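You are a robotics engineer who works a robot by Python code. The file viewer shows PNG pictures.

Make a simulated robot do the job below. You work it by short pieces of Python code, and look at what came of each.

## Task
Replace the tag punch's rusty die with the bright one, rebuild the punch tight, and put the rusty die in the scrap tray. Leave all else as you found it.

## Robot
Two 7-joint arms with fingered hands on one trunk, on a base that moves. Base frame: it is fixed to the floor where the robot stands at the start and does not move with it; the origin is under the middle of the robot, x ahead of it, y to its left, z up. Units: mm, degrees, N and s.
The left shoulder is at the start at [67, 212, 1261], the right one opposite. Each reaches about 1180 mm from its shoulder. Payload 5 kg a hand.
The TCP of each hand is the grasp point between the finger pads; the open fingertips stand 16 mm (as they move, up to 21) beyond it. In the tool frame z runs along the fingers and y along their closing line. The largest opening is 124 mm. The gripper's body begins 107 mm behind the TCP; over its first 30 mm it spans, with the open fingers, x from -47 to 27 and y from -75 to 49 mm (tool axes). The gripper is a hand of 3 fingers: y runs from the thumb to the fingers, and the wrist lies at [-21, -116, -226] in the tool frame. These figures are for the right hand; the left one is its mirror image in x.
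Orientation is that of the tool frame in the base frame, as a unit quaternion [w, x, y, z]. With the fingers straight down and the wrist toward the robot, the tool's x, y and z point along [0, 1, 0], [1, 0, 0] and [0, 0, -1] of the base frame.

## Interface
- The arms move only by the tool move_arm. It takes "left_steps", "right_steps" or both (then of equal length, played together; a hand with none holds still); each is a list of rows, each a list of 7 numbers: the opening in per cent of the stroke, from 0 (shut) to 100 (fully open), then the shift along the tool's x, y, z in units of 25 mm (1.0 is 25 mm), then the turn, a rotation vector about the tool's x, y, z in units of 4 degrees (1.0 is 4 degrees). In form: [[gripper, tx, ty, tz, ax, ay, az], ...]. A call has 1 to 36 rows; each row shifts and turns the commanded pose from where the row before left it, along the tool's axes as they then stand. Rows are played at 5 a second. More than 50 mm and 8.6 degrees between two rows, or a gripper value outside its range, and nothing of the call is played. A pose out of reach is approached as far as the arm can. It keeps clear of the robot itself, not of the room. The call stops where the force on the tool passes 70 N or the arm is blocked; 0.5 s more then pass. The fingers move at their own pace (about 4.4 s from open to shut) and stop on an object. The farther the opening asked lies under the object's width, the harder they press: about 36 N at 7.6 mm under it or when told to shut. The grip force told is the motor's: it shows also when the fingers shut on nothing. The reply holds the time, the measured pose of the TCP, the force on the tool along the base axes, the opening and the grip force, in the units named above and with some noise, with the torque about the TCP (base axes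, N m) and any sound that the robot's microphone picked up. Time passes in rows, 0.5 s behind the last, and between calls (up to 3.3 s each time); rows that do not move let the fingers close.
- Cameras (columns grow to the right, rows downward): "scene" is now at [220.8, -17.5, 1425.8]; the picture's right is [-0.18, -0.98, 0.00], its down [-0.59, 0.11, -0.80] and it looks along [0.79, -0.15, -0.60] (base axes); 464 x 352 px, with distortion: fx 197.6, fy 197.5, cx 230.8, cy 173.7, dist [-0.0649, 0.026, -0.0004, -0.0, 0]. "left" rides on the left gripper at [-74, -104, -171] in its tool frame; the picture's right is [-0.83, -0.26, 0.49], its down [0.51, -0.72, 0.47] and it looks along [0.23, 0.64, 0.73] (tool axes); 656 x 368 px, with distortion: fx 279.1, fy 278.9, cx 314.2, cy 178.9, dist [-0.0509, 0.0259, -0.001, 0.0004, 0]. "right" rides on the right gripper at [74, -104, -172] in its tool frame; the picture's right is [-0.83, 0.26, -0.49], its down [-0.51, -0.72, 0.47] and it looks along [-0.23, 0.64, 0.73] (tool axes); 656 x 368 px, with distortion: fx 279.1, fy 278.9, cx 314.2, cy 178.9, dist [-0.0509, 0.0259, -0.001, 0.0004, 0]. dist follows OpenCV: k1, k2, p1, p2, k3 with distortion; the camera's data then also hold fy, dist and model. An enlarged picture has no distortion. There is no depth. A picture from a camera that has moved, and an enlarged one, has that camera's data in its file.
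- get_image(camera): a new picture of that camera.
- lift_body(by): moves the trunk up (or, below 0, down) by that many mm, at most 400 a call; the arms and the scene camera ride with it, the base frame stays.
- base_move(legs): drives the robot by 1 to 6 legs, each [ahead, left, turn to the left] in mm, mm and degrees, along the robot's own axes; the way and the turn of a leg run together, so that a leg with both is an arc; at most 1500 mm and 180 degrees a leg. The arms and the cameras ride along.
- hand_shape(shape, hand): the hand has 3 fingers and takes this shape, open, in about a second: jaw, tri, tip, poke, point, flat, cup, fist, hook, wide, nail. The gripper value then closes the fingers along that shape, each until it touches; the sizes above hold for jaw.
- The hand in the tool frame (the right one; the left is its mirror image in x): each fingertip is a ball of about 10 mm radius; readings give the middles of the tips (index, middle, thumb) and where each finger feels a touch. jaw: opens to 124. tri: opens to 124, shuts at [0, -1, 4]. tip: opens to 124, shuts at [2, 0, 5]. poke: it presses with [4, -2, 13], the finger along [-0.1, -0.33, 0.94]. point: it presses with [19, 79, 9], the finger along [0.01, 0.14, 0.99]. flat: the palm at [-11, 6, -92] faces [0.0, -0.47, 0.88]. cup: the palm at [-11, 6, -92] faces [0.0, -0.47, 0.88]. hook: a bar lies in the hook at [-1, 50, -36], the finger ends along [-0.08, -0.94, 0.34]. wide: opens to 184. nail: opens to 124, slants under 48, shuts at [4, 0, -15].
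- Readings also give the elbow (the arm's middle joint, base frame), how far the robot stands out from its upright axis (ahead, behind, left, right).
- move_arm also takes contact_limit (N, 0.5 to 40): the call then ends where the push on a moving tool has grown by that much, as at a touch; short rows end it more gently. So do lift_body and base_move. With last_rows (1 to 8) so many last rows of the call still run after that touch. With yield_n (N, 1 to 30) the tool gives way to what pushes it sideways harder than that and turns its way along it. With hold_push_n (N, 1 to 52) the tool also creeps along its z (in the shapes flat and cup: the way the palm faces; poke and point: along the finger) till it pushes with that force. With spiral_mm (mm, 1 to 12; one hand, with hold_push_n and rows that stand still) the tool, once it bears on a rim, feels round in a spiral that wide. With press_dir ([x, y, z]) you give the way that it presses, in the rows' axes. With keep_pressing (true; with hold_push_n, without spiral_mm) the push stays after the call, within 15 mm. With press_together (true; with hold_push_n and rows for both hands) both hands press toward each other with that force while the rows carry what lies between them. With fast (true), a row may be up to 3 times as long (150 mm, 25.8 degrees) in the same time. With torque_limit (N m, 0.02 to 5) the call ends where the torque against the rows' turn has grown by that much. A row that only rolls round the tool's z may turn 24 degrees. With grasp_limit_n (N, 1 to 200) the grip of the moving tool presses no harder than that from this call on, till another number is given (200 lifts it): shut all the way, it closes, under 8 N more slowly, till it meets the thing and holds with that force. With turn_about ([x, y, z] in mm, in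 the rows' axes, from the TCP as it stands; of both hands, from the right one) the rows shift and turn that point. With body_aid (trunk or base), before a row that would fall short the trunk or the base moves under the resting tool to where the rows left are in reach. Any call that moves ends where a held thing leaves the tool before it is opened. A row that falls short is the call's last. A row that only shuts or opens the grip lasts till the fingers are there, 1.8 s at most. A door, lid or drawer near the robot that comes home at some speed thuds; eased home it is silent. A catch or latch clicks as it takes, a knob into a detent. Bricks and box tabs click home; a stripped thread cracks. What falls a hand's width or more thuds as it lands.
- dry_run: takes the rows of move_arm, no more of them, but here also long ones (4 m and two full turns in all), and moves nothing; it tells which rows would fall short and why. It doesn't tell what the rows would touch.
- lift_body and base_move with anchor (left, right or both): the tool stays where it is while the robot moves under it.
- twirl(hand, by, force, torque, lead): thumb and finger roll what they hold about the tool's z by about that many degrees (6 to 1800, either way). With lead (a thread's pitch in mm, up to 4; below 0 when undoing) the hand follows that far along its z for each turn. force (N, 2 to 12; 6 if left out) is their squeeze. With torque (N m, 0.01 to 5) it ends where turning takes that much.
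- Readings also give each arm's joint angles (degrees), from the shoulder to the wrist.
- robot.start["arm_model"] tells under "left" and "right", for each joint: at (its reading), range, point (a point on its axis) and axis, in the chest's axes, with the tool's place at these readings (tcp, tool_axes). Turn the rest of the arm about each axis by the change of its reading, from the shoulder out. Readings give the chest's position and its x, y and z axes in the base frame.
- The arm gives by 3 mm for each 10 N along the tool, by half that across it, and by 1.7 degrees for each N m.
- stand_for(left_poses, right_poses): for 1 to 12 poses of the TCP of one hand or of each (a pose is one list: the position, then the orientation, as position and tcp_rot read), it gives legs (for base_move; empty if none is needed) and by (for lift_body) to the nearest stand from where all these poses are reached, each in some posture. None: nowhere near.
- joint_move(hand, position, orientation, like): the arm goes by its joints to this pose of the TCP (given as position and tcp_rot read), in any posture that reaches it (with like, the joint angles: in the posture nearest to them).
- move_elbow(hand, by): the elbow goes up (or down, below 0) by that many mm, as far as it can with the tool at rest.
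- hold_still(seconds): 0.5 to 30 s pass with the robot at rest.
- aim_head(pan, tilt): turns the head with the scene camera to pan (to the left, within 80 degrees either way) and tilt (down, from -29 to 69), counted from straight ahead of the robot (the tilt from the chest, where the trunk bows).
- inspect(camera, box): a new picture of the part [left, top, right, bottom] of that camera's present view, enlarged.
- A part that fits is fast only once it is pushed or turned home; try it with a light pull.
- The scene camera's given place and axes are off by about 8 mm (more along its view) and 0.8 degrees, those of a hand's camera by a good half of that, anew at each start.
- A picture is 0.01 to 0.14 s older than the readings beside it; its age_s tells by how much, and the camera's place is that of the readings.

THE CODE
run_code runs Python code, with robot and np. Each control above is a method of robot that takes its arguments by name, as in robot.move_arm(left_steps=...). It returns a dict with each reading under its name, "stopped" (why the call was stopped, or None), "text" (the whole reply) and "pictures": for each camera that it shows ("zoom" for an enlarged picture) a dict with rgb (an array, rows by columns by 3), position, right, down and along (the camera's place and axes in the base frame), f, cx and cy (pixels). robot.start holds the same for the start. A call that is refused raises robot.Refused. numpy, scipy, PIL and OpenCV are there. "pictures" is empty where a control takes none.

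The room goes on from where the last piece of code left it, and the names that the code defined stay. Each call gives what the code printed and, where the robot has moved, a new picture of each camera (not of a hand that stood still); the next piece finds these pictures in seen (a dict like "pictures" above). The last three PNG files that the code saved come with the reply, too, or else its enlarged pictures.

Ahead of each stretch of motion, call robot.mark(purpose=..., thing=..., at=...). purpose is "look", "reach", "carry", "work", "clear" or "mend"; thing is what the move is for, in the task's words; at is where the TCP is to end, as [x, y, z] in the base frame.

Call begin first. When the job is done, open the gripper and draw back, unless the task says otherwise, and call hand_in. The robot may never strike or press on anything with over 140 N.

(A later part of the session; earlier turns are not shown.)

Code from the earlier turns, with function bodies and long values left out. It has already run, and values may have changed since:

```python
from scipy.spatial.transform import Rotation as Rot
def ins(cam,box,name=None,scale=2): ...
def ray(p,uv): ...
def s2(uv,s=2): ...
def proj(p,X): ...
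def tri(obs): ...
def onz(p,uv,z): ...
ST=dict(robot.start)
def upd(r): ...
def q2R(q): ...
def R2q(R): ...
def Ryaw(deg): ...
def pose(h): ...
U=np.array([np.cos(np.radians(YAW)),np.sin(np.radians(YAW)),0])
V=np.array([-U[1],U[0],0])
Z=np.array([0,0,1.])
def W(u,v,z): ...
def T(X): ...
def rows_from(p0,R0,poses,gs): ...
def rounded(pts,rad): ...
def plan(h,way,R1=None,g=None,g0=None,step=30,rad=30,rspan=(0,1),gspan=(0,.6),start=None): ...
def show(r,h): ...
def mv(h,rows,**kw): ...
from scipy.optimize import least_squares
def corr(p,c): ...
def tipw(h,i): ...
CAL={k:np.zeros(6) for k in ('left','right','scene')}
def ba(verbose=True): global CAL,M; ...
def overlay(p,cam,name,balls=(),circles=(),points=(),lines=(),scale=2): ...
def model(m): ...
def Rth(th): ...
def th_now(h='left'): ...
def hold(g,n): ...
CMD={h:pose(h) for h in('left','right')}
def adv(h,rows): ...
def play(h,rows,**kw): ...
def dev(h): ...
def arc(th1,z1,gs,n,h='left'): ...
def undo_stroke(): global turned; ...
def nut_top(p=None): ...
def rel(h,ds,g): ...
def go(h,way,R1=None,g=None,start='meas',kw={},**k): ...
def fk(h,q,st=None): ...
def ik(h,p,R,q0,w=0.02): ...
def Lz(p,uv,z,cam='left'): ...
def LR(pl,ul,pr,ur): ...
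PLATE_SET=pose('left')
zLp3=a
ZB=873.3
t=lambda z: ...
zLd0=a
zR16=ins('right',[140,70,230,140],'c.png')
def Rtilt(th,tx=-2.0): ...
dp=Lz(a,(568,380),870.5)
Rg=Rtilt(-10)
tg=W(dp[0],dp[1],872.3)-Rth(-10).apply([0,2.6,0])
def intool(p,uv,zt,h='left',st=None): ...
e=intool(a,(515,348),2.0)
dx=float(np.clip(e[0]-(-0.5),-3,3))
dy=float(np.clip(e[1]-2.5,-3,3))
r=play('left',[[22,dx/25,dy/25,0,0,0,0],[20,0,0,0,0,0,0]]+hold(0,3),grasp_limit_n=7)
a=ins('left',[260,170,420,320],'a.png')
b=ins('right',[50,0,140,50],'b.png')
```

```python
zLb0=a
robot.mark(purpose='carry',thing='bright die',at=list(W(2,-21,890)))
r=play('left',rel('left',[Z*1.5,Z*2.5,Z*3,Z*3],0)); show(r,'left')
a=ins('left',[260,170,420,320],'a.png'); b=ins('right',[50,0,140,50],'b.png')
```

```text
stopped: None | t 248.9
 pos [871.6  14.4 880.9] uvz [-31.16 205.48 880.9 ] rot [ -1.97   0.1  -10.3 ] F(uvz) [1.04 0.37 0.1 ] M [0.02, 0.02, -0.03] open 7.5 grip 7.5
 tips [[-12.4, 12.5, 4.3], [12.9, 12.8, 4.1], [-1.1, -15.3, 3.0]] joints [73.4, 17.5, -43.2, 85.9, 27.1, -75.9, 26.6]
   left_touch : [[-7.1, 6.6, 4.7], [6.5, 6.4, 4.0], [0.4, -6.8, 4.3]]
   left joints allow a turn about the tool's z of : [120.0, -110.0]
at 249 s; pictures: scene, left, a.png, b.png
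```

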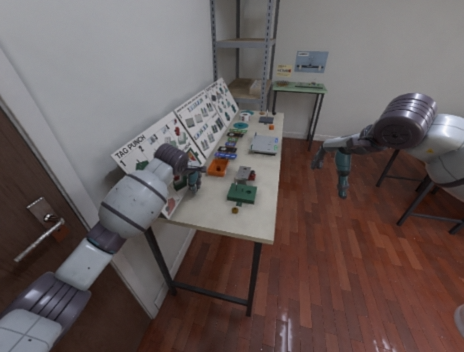

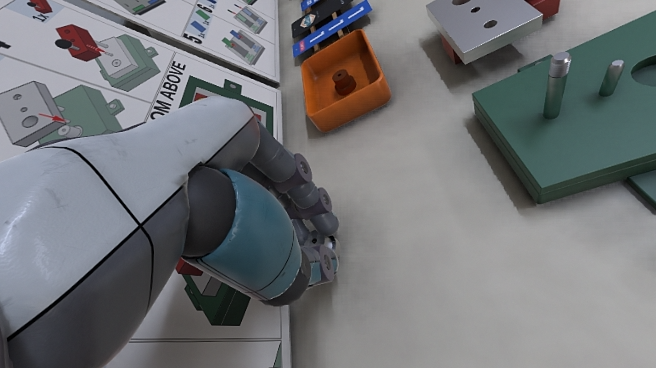

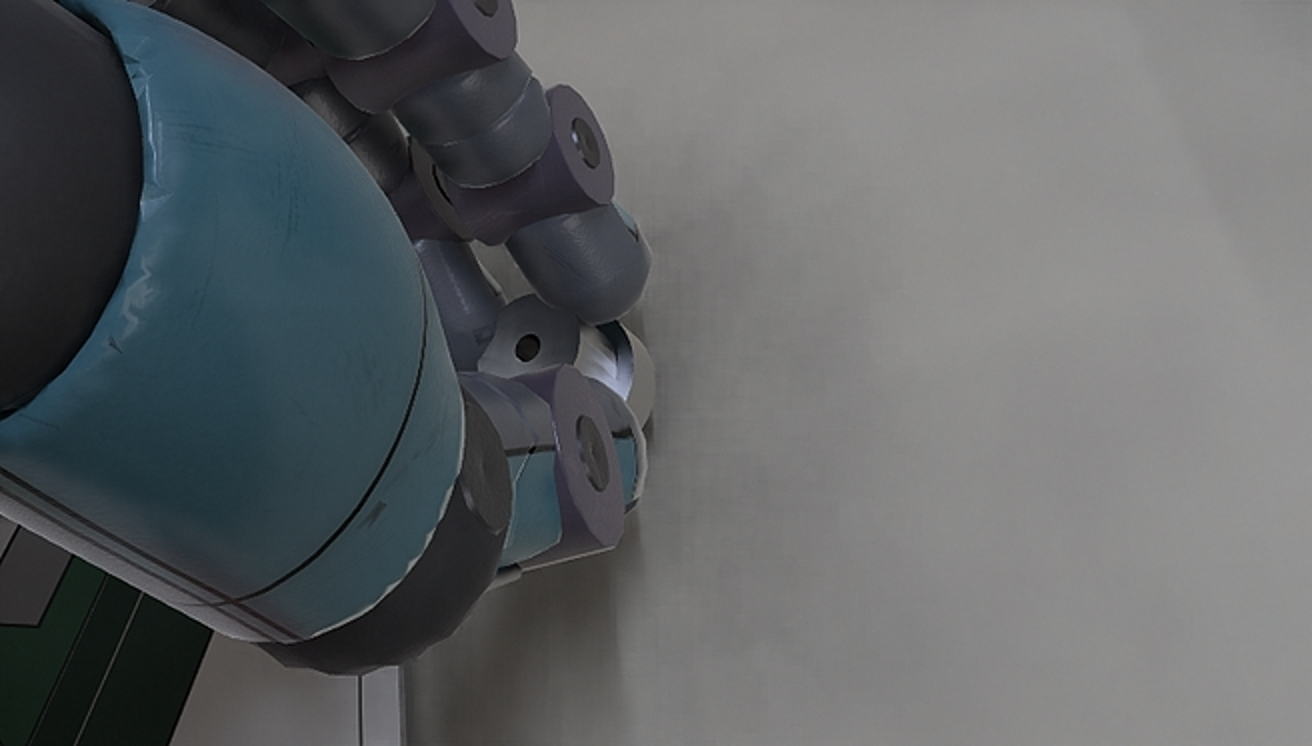

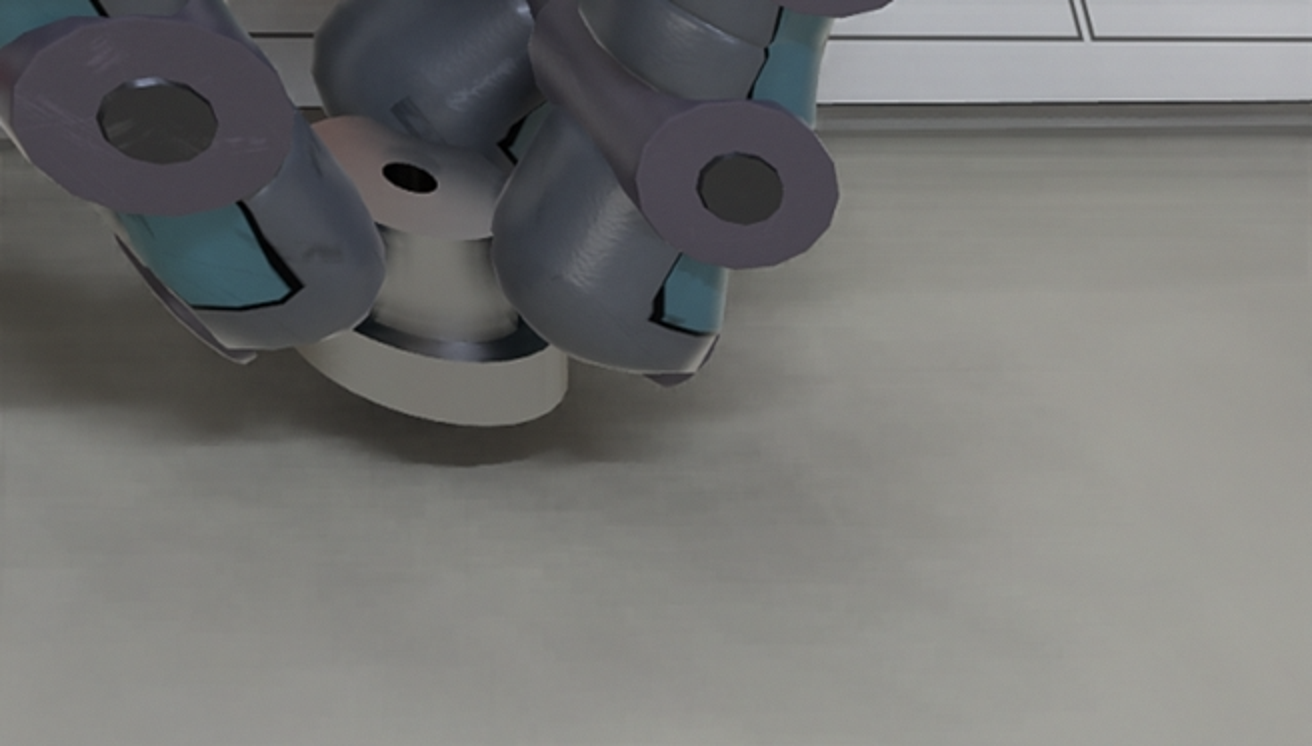

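```python
r=go('left',[W(-28,180,958),W(1.3,-21,962),W(1.3,-21,899.5)],Rtilt(0),g=0,step=18,rad=[40,30]); print('elbow',T(ST['left_elbow']))
a=ins('left',[285,205,375,280],'a.png'); b=ins('right',[160,90,215,125],'b.png'); c=ins('scene',[228,178,262,204],'c.png')
```

```text
stopped: None | t 254.7
 pos [ 804.6 -203.6  899.2] uvz [  0.25 -20.41 899.2 ] rot [-2.03  0.2   0.32] F(uvz) [ 0.94 -0.12 -1.5 ] M [-0.02, -0.01, 0.01] open 7.6 grip 5.2
 tips [[-12.4, 12.5, 4.3], [13.0, 13.0, 4.8], [0.1, -15.6, 3.8]] joints [76.5, 2.4, -51.6, 83.4, 22.9, -79.0, 29.5]
   left_touch : [[-7.3, 5.9, 5.1], [6.4, 6.9, 5.9], [-1.5, -7.1, 3.5]]
   left joints allow a turn about the tool's z of : [120.0, -80.0]
elbow [-489.85  202.45  973.6 ]
at 255 s; pictures: scene, left, a.png, b.png, c.png
```

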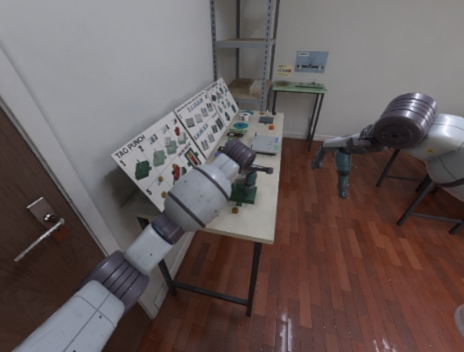

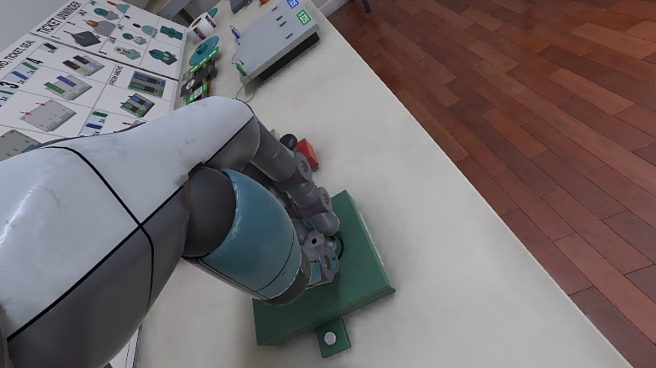

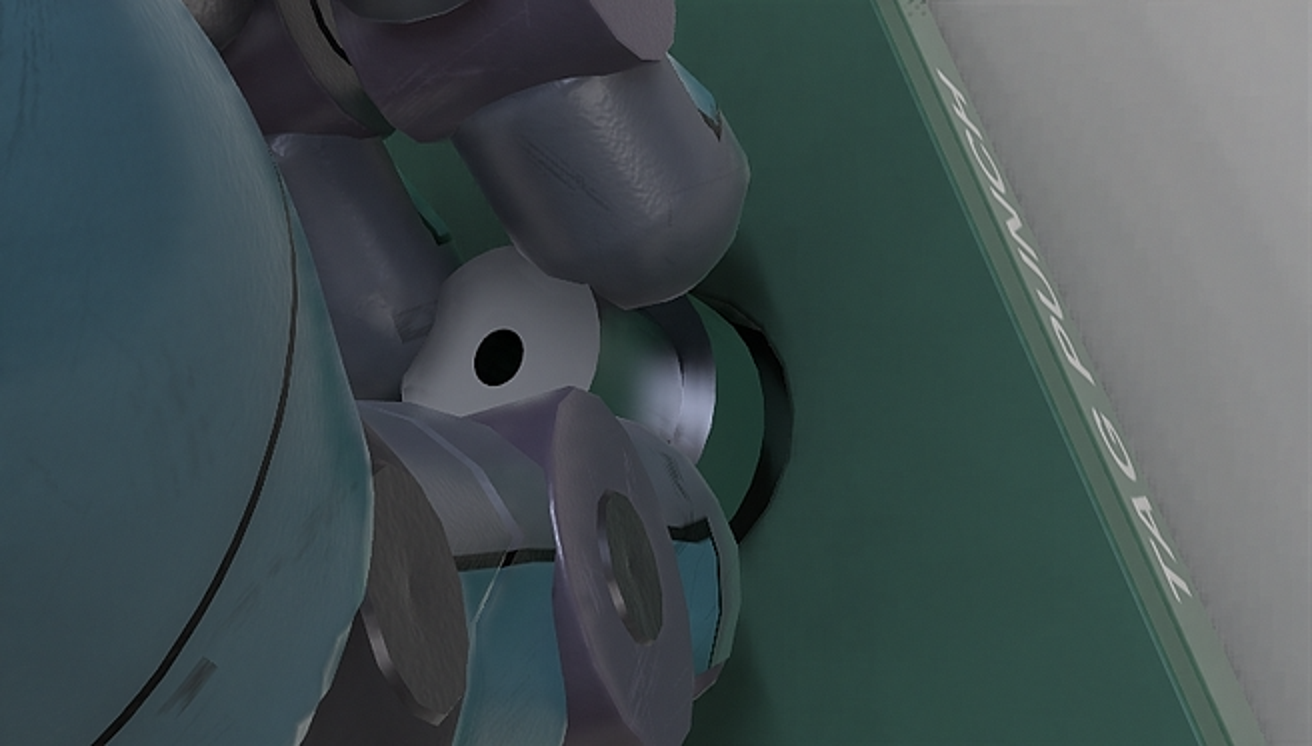

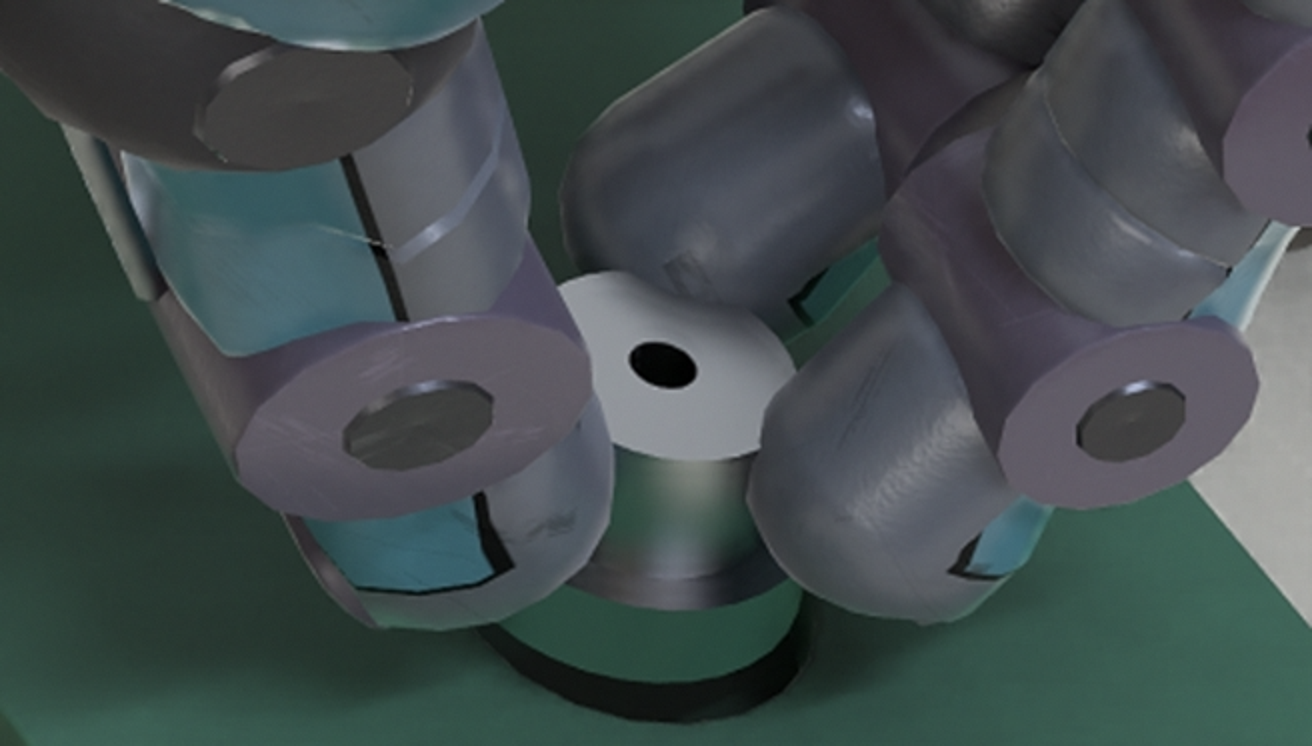

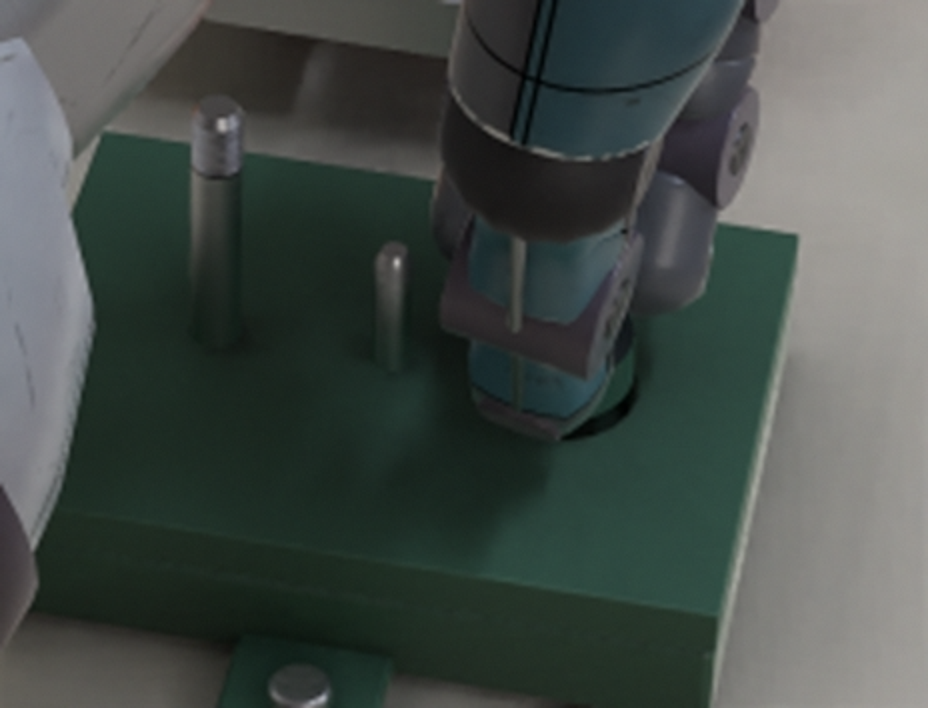

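```python
def cfit(p,cam,uvs,z,r=None):
    X=np.array([Lz(p,uv,z,cam)[:2] for uv in uvs])
    c0=np.linalg.lstsq(np.c_[2*X,np.ones(len(X))],(X**2).sum(1),rcond=None)[0][:2]
    if r is None:
        s=least_squares(lambda x:np.linalg.norm(X-x[:2],axis=1)-x[2],np.r_[c0,10]); return s.x
    s=least_squares(lambda x:np.linalg.norm(X-x,axis=1)-r,c0); return s.x
print('recess',cfit(zR16,'right',[(582,488),(595,456),(645,438),(700,447),(745,475),(767,520),(750,562),(700,576),(640,563),(597,526)],ZB))
print('flange',cfit(zLd0,'left',[(590,294),(625,305),(647,345),(638,395),(605,430),(570,439),(535,426),(518,399)],ZB))
rl=[(700,288),(765,328),(787,370),(794,415),(788,465),(768,510),(740,540)]; dl=[(700,300),(735,328),(758,370),(765,420),(758,468),(735,518)]
rr=[(478,630),(510,668),(560,700),(620,718),(680,723),(740,711),(785,685),(810,645)]; dr=[(498,622),(530,648),(580,672),(640,683),(700,680),(755,662),(790,632)]
for h in (1,2,3,4,5):
    print(h,'L',cfit(a,'left',rl,ZB,12.9)-cfit(a,'left',dl,ZB+h,12.05),'R',cfit(b,'right',rr,ZB,12.9)-cfit(b,'right',dr,ZB+h,12.05))
```

```text
recess [  1.99 -22.33  12.73]
flange [  1.99 -20.21  11.97]
1 L [-0.2  -1.06] R [-0.49 -1.7 ]
2 L [ 0.34 -0.76] R [ 0.1 -1.1]
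3 L [ 0.89 -0.46] R [ 0.68 -0.5 ]
4 L [ 1.43 -0.16] R [1.26 0.1 ]
5 L [1.97 0.14] R [1.84 0.7 ]
at 255 s; pictures: none, as the robot has not moved
```

```python
r=play('left',rel('left',[U*.8-V*.5-Z*.7,-Z*1]+[-Z*1.2]*8,0),contact_limit=2.5); show(r,'left')
a=ins('left',[285,205,375,280],'a.png'); b=ins('right',[160,90,215,125],'b.png')
```

```text
stopped: stopped in row 10 (left hand): the force on the tool changed by as much as was asked; the commanded pose now lies on the row's line, as far along as the tool got | t 257.4
 pos [ 806.  -205.9  891.6] uvz [  2.49 -21.9  891.6 ] rot [-2.03  0.2   0.32] F(uvz) [-0.76  0.2  -0.9 ] M [-0.04, 0.01, -0.03] open 8.5 grip 5.7
 tips [[-12.4, 12.5, 4.3], [13.0, 13.0, 4.8], [0.5, -15.1, 3.4]] joints [76.1, 2.2, -51.8, 82.5, 22.5, -78.0, 29.3]
   left_touch : [[-7.0, 5.1, 4.7], [6.4, 7.3, 4.8], [-0.9, -6.4, 4.1]]
   left joints allow a turn about the tool's z of : [110.0, -90.0]
   stopped in row 10 (left hand) : the force on the tool changed by as much as was asked; the commanded pose now lies on the row's line, as far along as the tool got
at 257 s; pictures: scene, left, a.png, b.png
```

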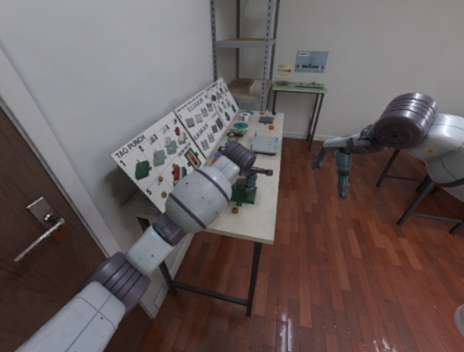

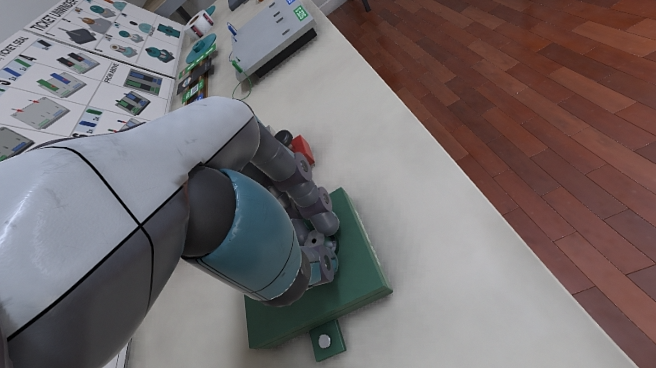

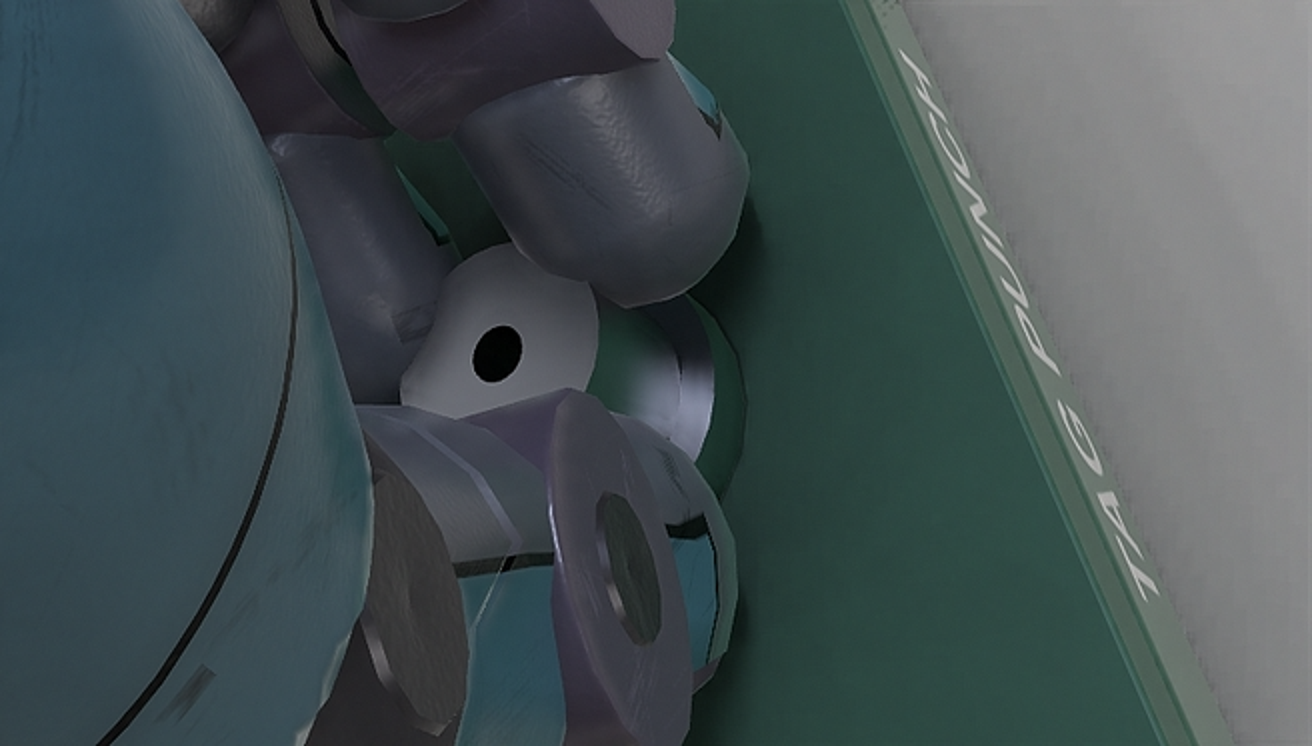

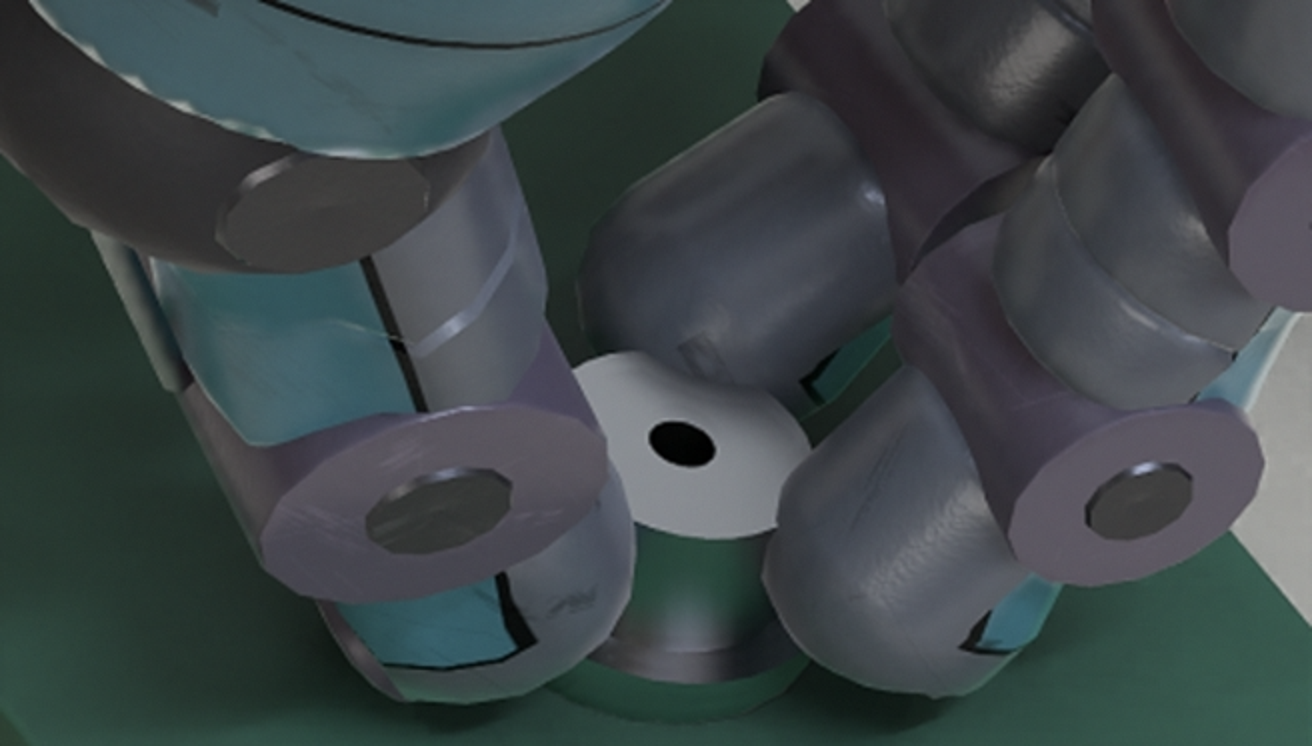

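```python
robot.mark(purpose='clear',thing='bright die',at=list(W(2,-21,935)))
r=play('left',hold(25,1)); show(r,'left')
a=ins('left',[260,170,420,320],'a.png'); b=ins('right',[140,70,230,140],'b.png')
```

```text
stopped: None | t 258.9
 pos [ 806.  -205.9  891.9] uvz [  2.49 -21.9  891.9 ] rot [-2.03  0.2   0.16] F(uvz) [0.63 0.07 0.  ] M [0.01, 0.0, -0.03] open 32.7 grip 0.0
 tips [[-12.3, 25.7, 5.1], [13.1, 24.6, 5.2], [0.3, -28.2, 2.6]] joints [76.1, 2.2, -51.8, 82.5, 22.5, -78.0, 29.4]
   left_mean force : [0.24, -0.03, 0.21]
   left_touch : [None, None, [-5.1, -31.7, 15.8]]
   right_mean force : [0.01, -0.18, 0.06]
   left joints allow a turn about the tool's z of : [110.0, -90.0]
at 259 s; pictures: scene, left, a.png, b.png
```

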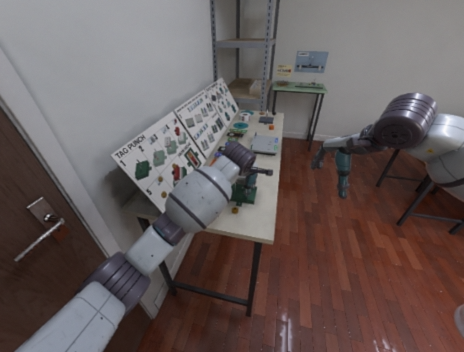

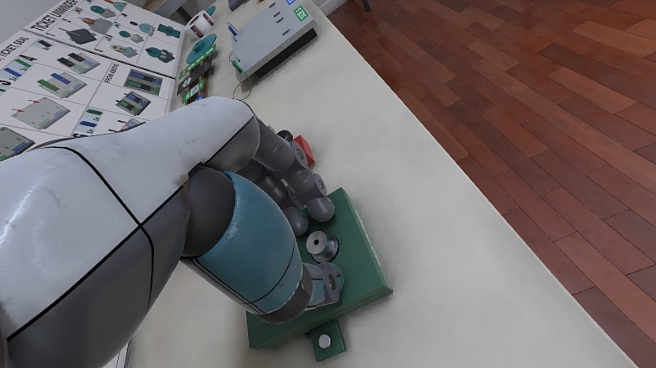

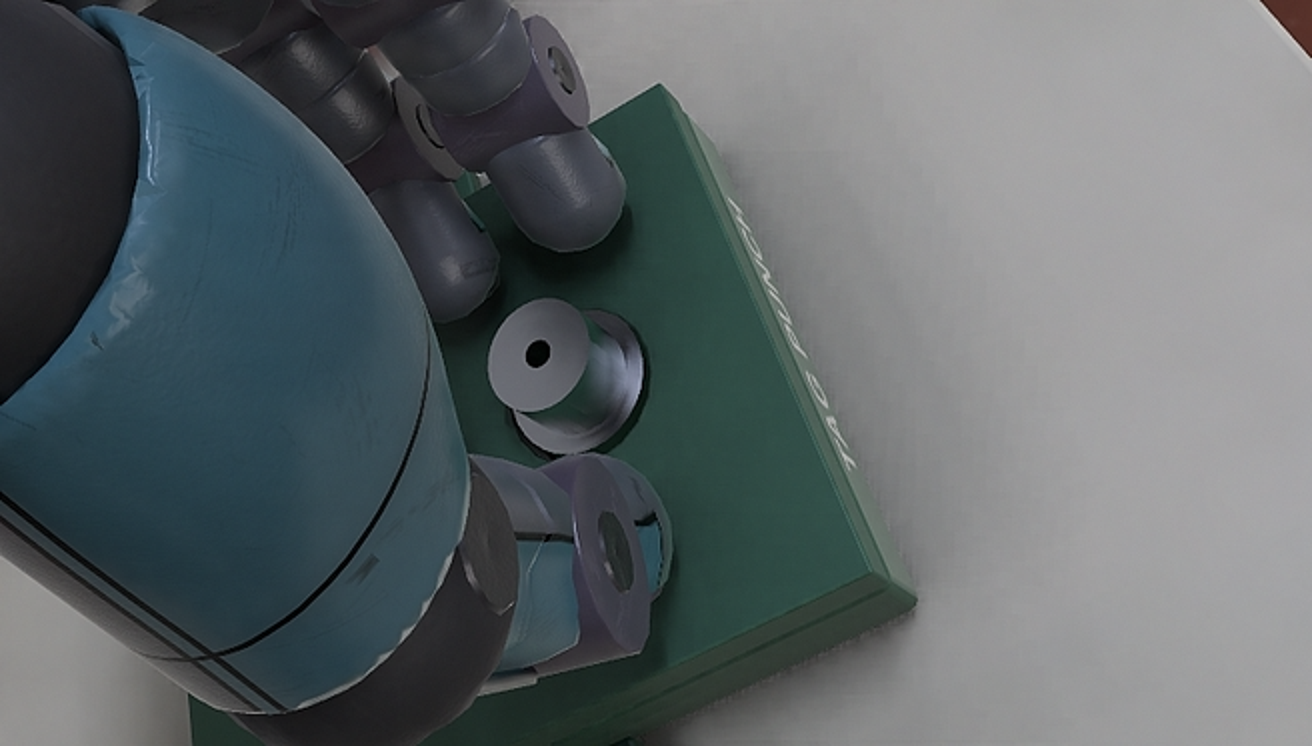

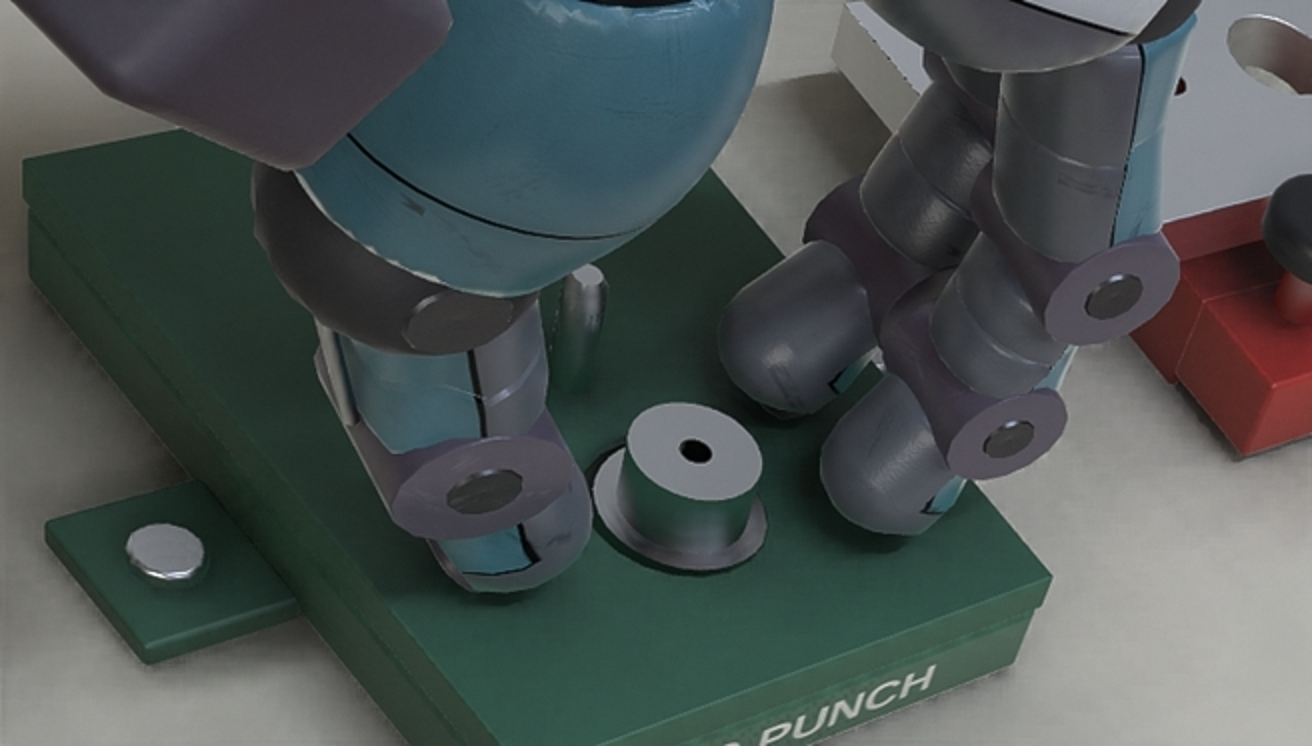

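```python
robot.mark(purpose='reach',thing='die plate of the tag punch',at=list(W(128.3,24.1,886.6)))
r=go('left',[W(2.5,-22,936),W(128.3,24.1,932),W(128.3,24.1,903)],Rtilt(0,-0.9),g=88,g0=25,gspan=(0.02,.35),step=15,rad=[20,25])
a=ins('left',[240,140,450,345],'a.png'); b=ins('right',[140,70,230,140],'b.png'); zR18=b
```

```text
stopped: None | t 263.3
 pos [ 940.2 -216.5  902.6] uvz [128.59  25.21 902.6 ] rot [-1.07  0.4  -0.25] F(uvz) [-0.72 -0.11 -0.3 ] M [-0.04, 0.0, -0.02] open 110.7 grip 0.0
 tips [[-13.1, 63.8, 4.7], [12.0, 63.5, 5.9], [0.0, -64.6, 4.1]] joints [96.3, -2.0, -69.1, 50.7, 44.7, -59.0, 27.7]
   left joints allow a turn about the tool's z of : [40.0, -60.0]
at 263 s; pictures: scene, left, a.png, b.png
```

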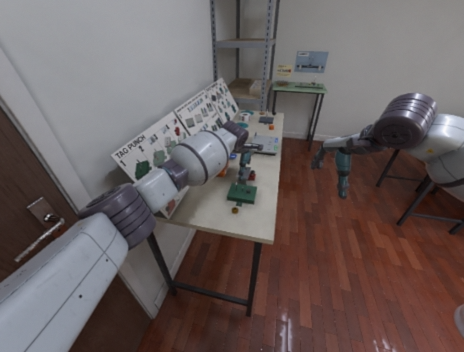

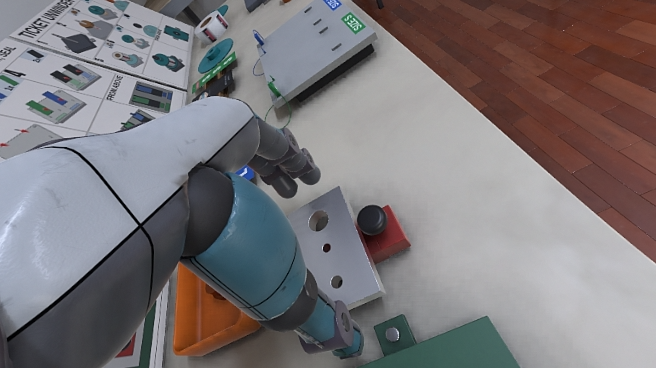

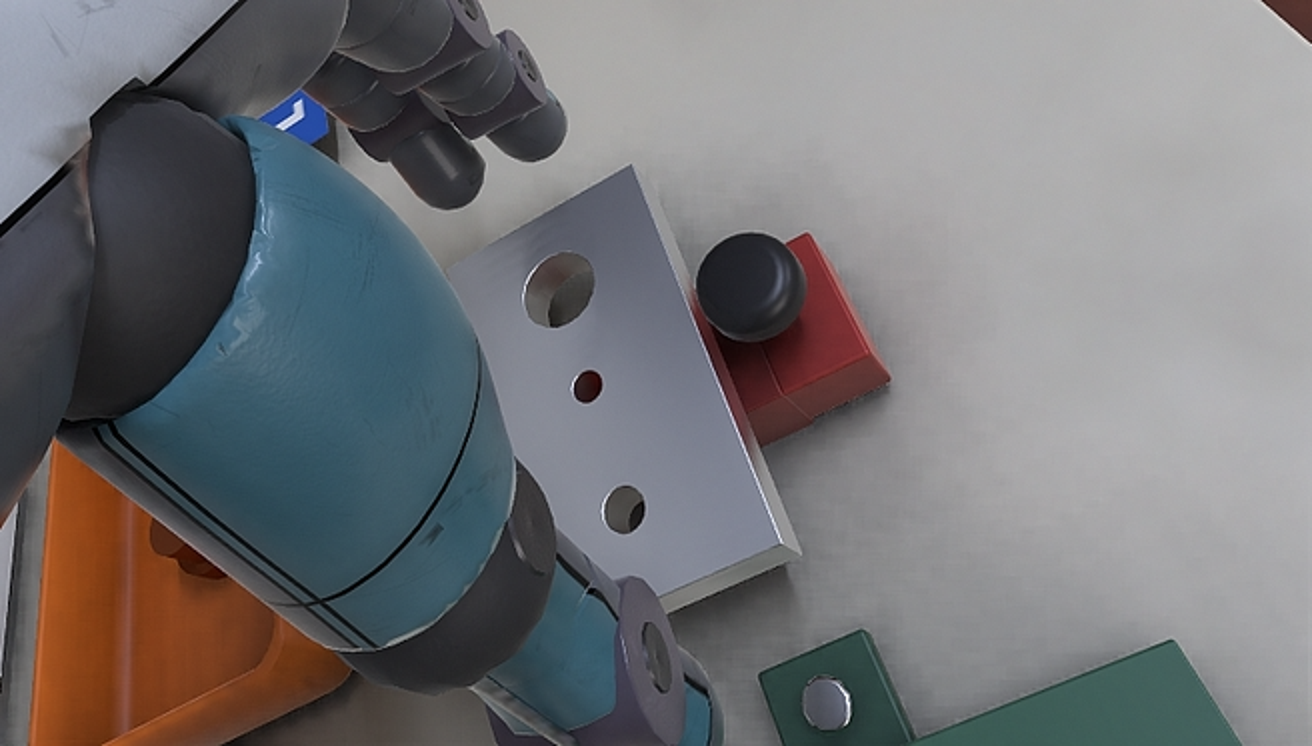

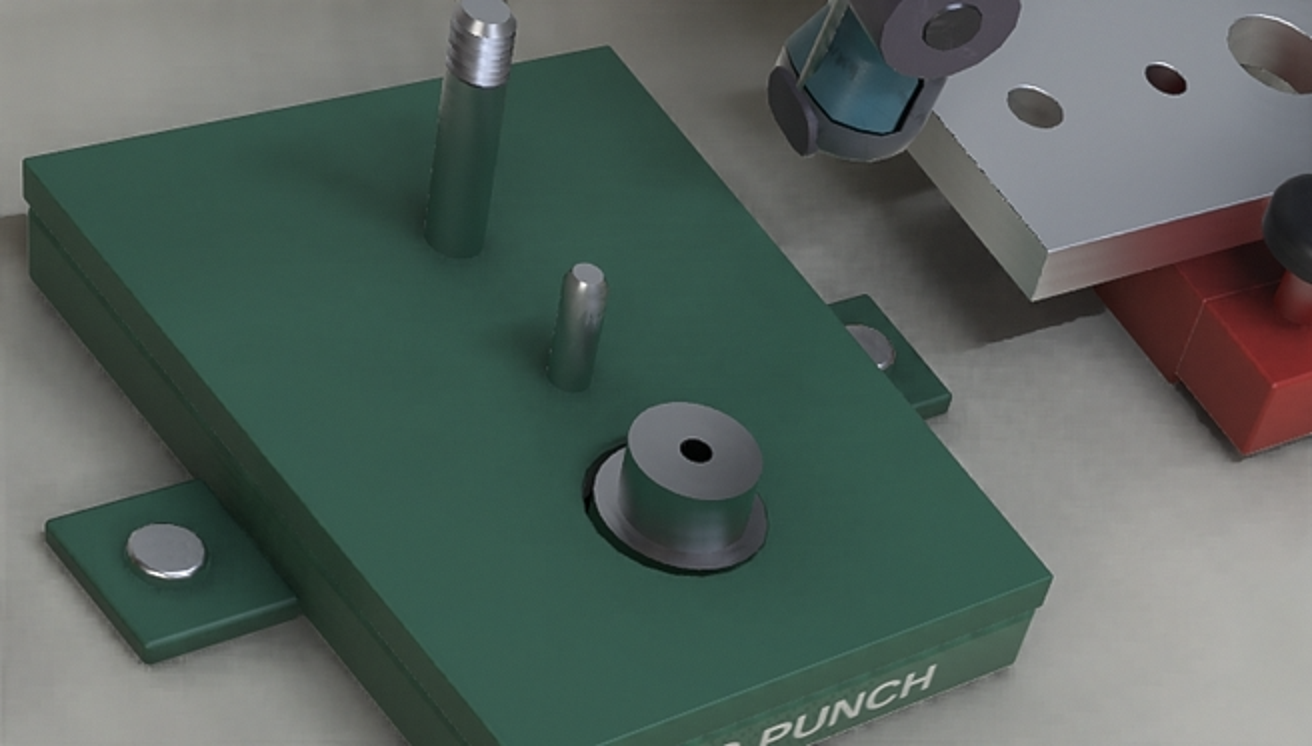

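```python
def fitpart(p,uvs,mp,x0,cam='left',free=(0,1,2,3)):
    q=corr(p,CAL[cam]); x0=np.array(x0,float); mp=np.array(mp,float); ob=np.array([s2(u) for u in uvs])
    if mp.shape[1]==2: mp=np.c_[mp,np.zeros(len(mp))]
    def res(y):
        x=x0.copy(); x[list(free)]=y
        L=Rot.from_rotvec([0,0,np.radians(x[3])]).apply(mp)+x[:3]
        return (proj(q,np.array([W(*l) for l in L]))-ob).ravel()
    s=least_squares(res,x0[list(free)]); x=x0.copy(); x[list(free)]=s.x
    return x,float(np.sqrt((s.fun**2).mean()).round(2))
PM=[(-27.8,-47.4),(-27.8,46.4),(0,-25.4),(0,.4),(0,28.4)]
x3,e3=fitpart(zLp3,[(593,137),(741,528),(515,267),(542,368),(577,496)],PM,[128,24,885,90]); print(x3,e3,T(PLATE_SET[0]))
x4,e4=fitpart(a,[(632,164),(781,542),(559,289),(587,386),(624,509)],PM,[128,24,885,90]); print(x4,e4,T(pose('left')[0]))
zg=x4[2]+(PLATE_SET[0][2]-x3[2])-0.5
r=go('left',[W(x4[0]+.3,x4[1],zg)],Rtilt(0,-0.9),g=82,step=5,kw=dict(contact_limit=4))
if not r['stopped']: r=play('left',hold(0,4),grasp_limit_n=16); show(r,'left')
a=ins('left',[240,140,450,345],'a.png'); b=ins('right',[170,30,300,130],'b.png')
```

```text
[129.19  23.63 882.08  89.08] 0.3 [127.49  22.6  886.7 ]
[129.76  24.99 882.39  88.98] 0.18 [128.59  25.21 902.6 ]
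stopped: None | t 264.8
 pos [ 941.  -217.4  885.1] uvz [129.7   24.73 885.1 ] rot [-0.74 -0.33  0.32] F(uvz) [-0.67  0.02  0.3 ] M [0.01, -0.01, 0.04] open 103.4 grip 0.0
 tips [[-12.4, 60.6, 5.0], [12.6, 60.8, 5.1], [0.3, -61.9, 3.8]] joints [99.1, -1.6, -77.2, 48.8, 51.9, -54.7, 29.2]
   left joints allow a turn about the tool's z of : [40.0, -60.0]
stopped: None | t 266.6
 pos [ 941.  -217.4  884.9] uvz [129.7   24.73 884.9 ] rot [-0.7  -0.18  0.32] F(uvz) [-0.97  0.65  0.  ] M [0.01, 0.0, 0.0] open 90.2 grip 15.5
 tips [[-12.0, 53.8, 5.4], [12.3, 54.1, 5.1], [0.2, -54.9, 3.3]] joints [99.1, -1.7, -77.2, 48.7, 51.9, -54.7, 29.2]
   left_mean force : [-0.13, -0.08, -0.04]
   left_touch : [[-12.2, 46.1, 5.1], [11.6, 46.8, 4.5], [0.1, -47.3, 3.8]]
   right_mean force : [-0.01, 0.02, -0.23]
   left joints allow a turn about the tool's z of : [40.0, -60.0]
at 267 s; pictures: scene, left, a.png, b.png
```

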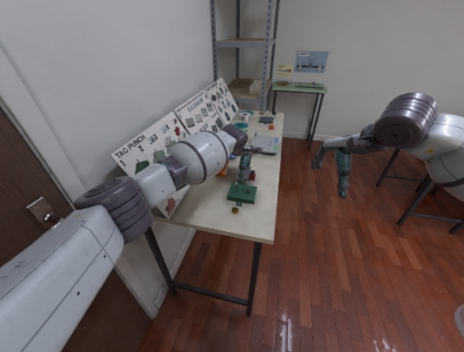

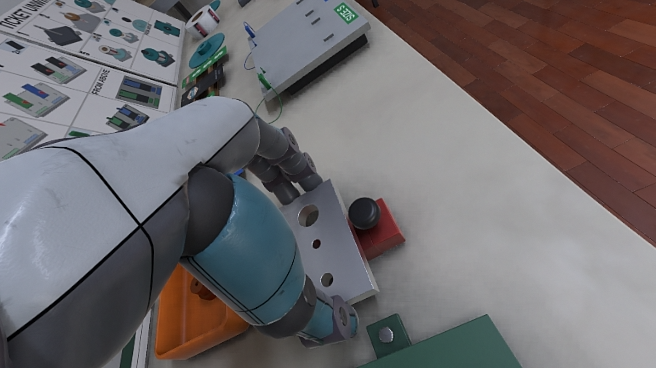

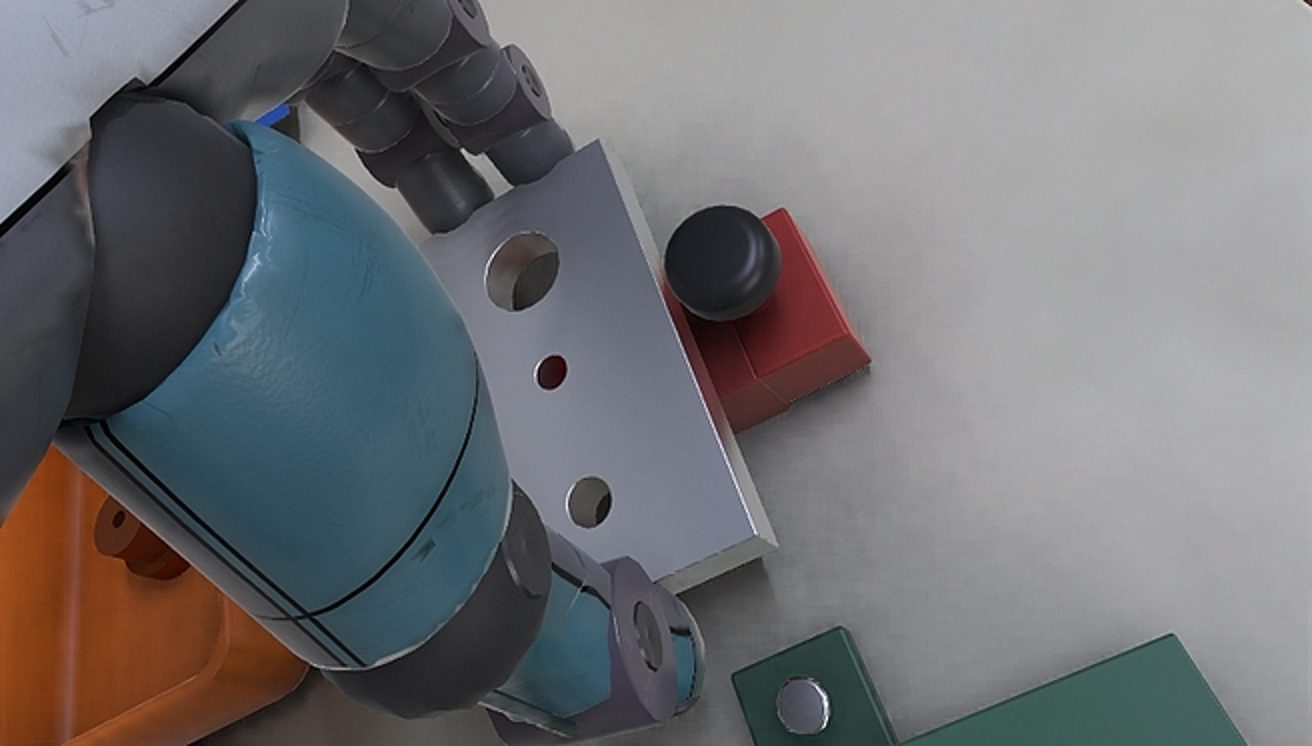

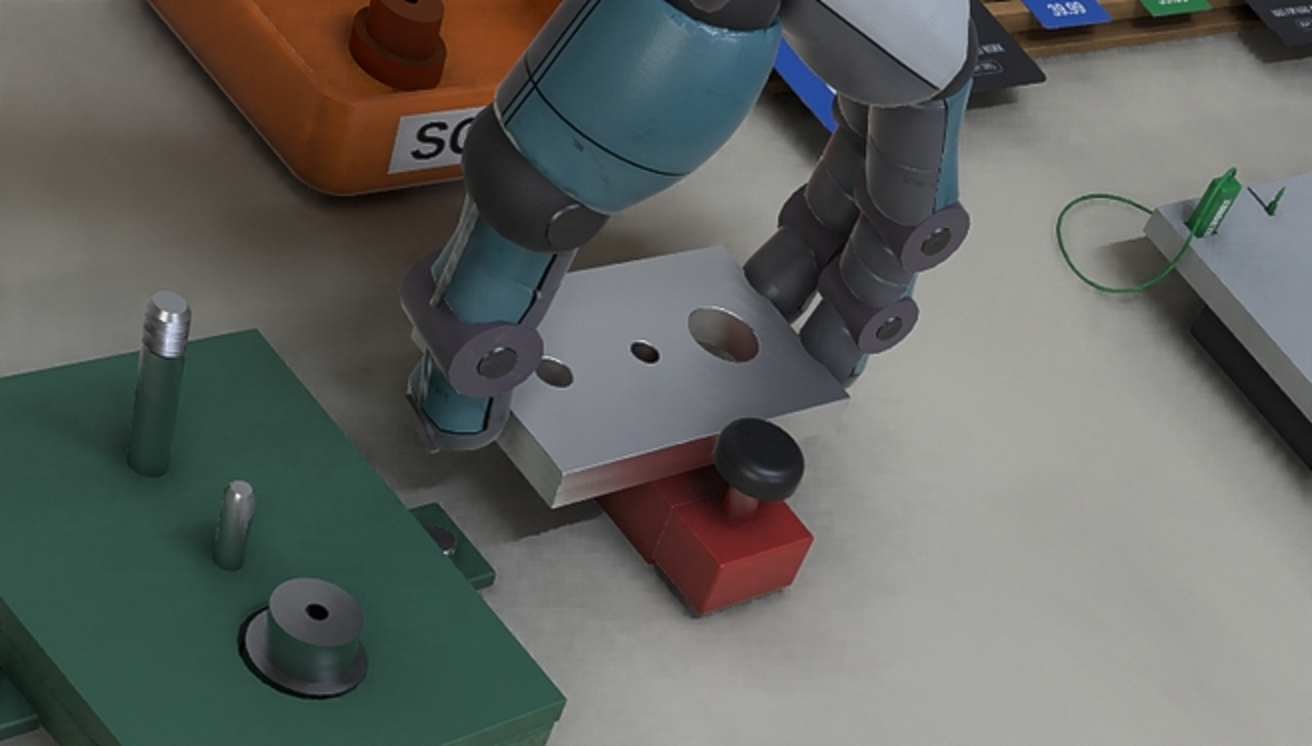

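```python
robot.mark(purpose='carry',thing='die plate of the tag punch',at=list(W(3.7,5.3,888)))
r=go('left',[W(129.5,27,915),W(120,26,954),W(3.7,5.3,954),W(3.7,5.3,938)],Rtilt(89,-0.7),g=0,step=14,rad=[10,25,14],rspan=(.2,.92))
a=ins('left',[240,140,450,345],'a.png'); b=ins('right',[120,30,230,130],'b.png'); c=ins('scene',[220,166,265,200],'c.png')
```

```text
stopped: None | t 273.3
 pos [ 819.4 -180.8  939.1] uvz [  4.03   6.51 939.1 ] rot [-0.54 -0.34 88.9 ] F(uvz) [ 0.4  -0.15 -0.9 ] M [-0.04, 0.01, 0.03] open 91.6 grip 15.6
 tips [[-12.0, 53.8, 5.4], [12.4, 54.1, 5.0], [-0.9, -56.2, 4.5]] joints [99.0, 0.3, -64.9, 46.1, 96.8, -84.2, -73.4]
   left_touch : [[-11.6, 46.5, 5.1], [12.5, 46.0, 4.5], [-0.9, -47.7, 3.8]]
   left joints allow a turn about the tool's z of : [20.0, -210.0]
at 273 s; pictures: scene, left, a.png, b.png, c.png
```

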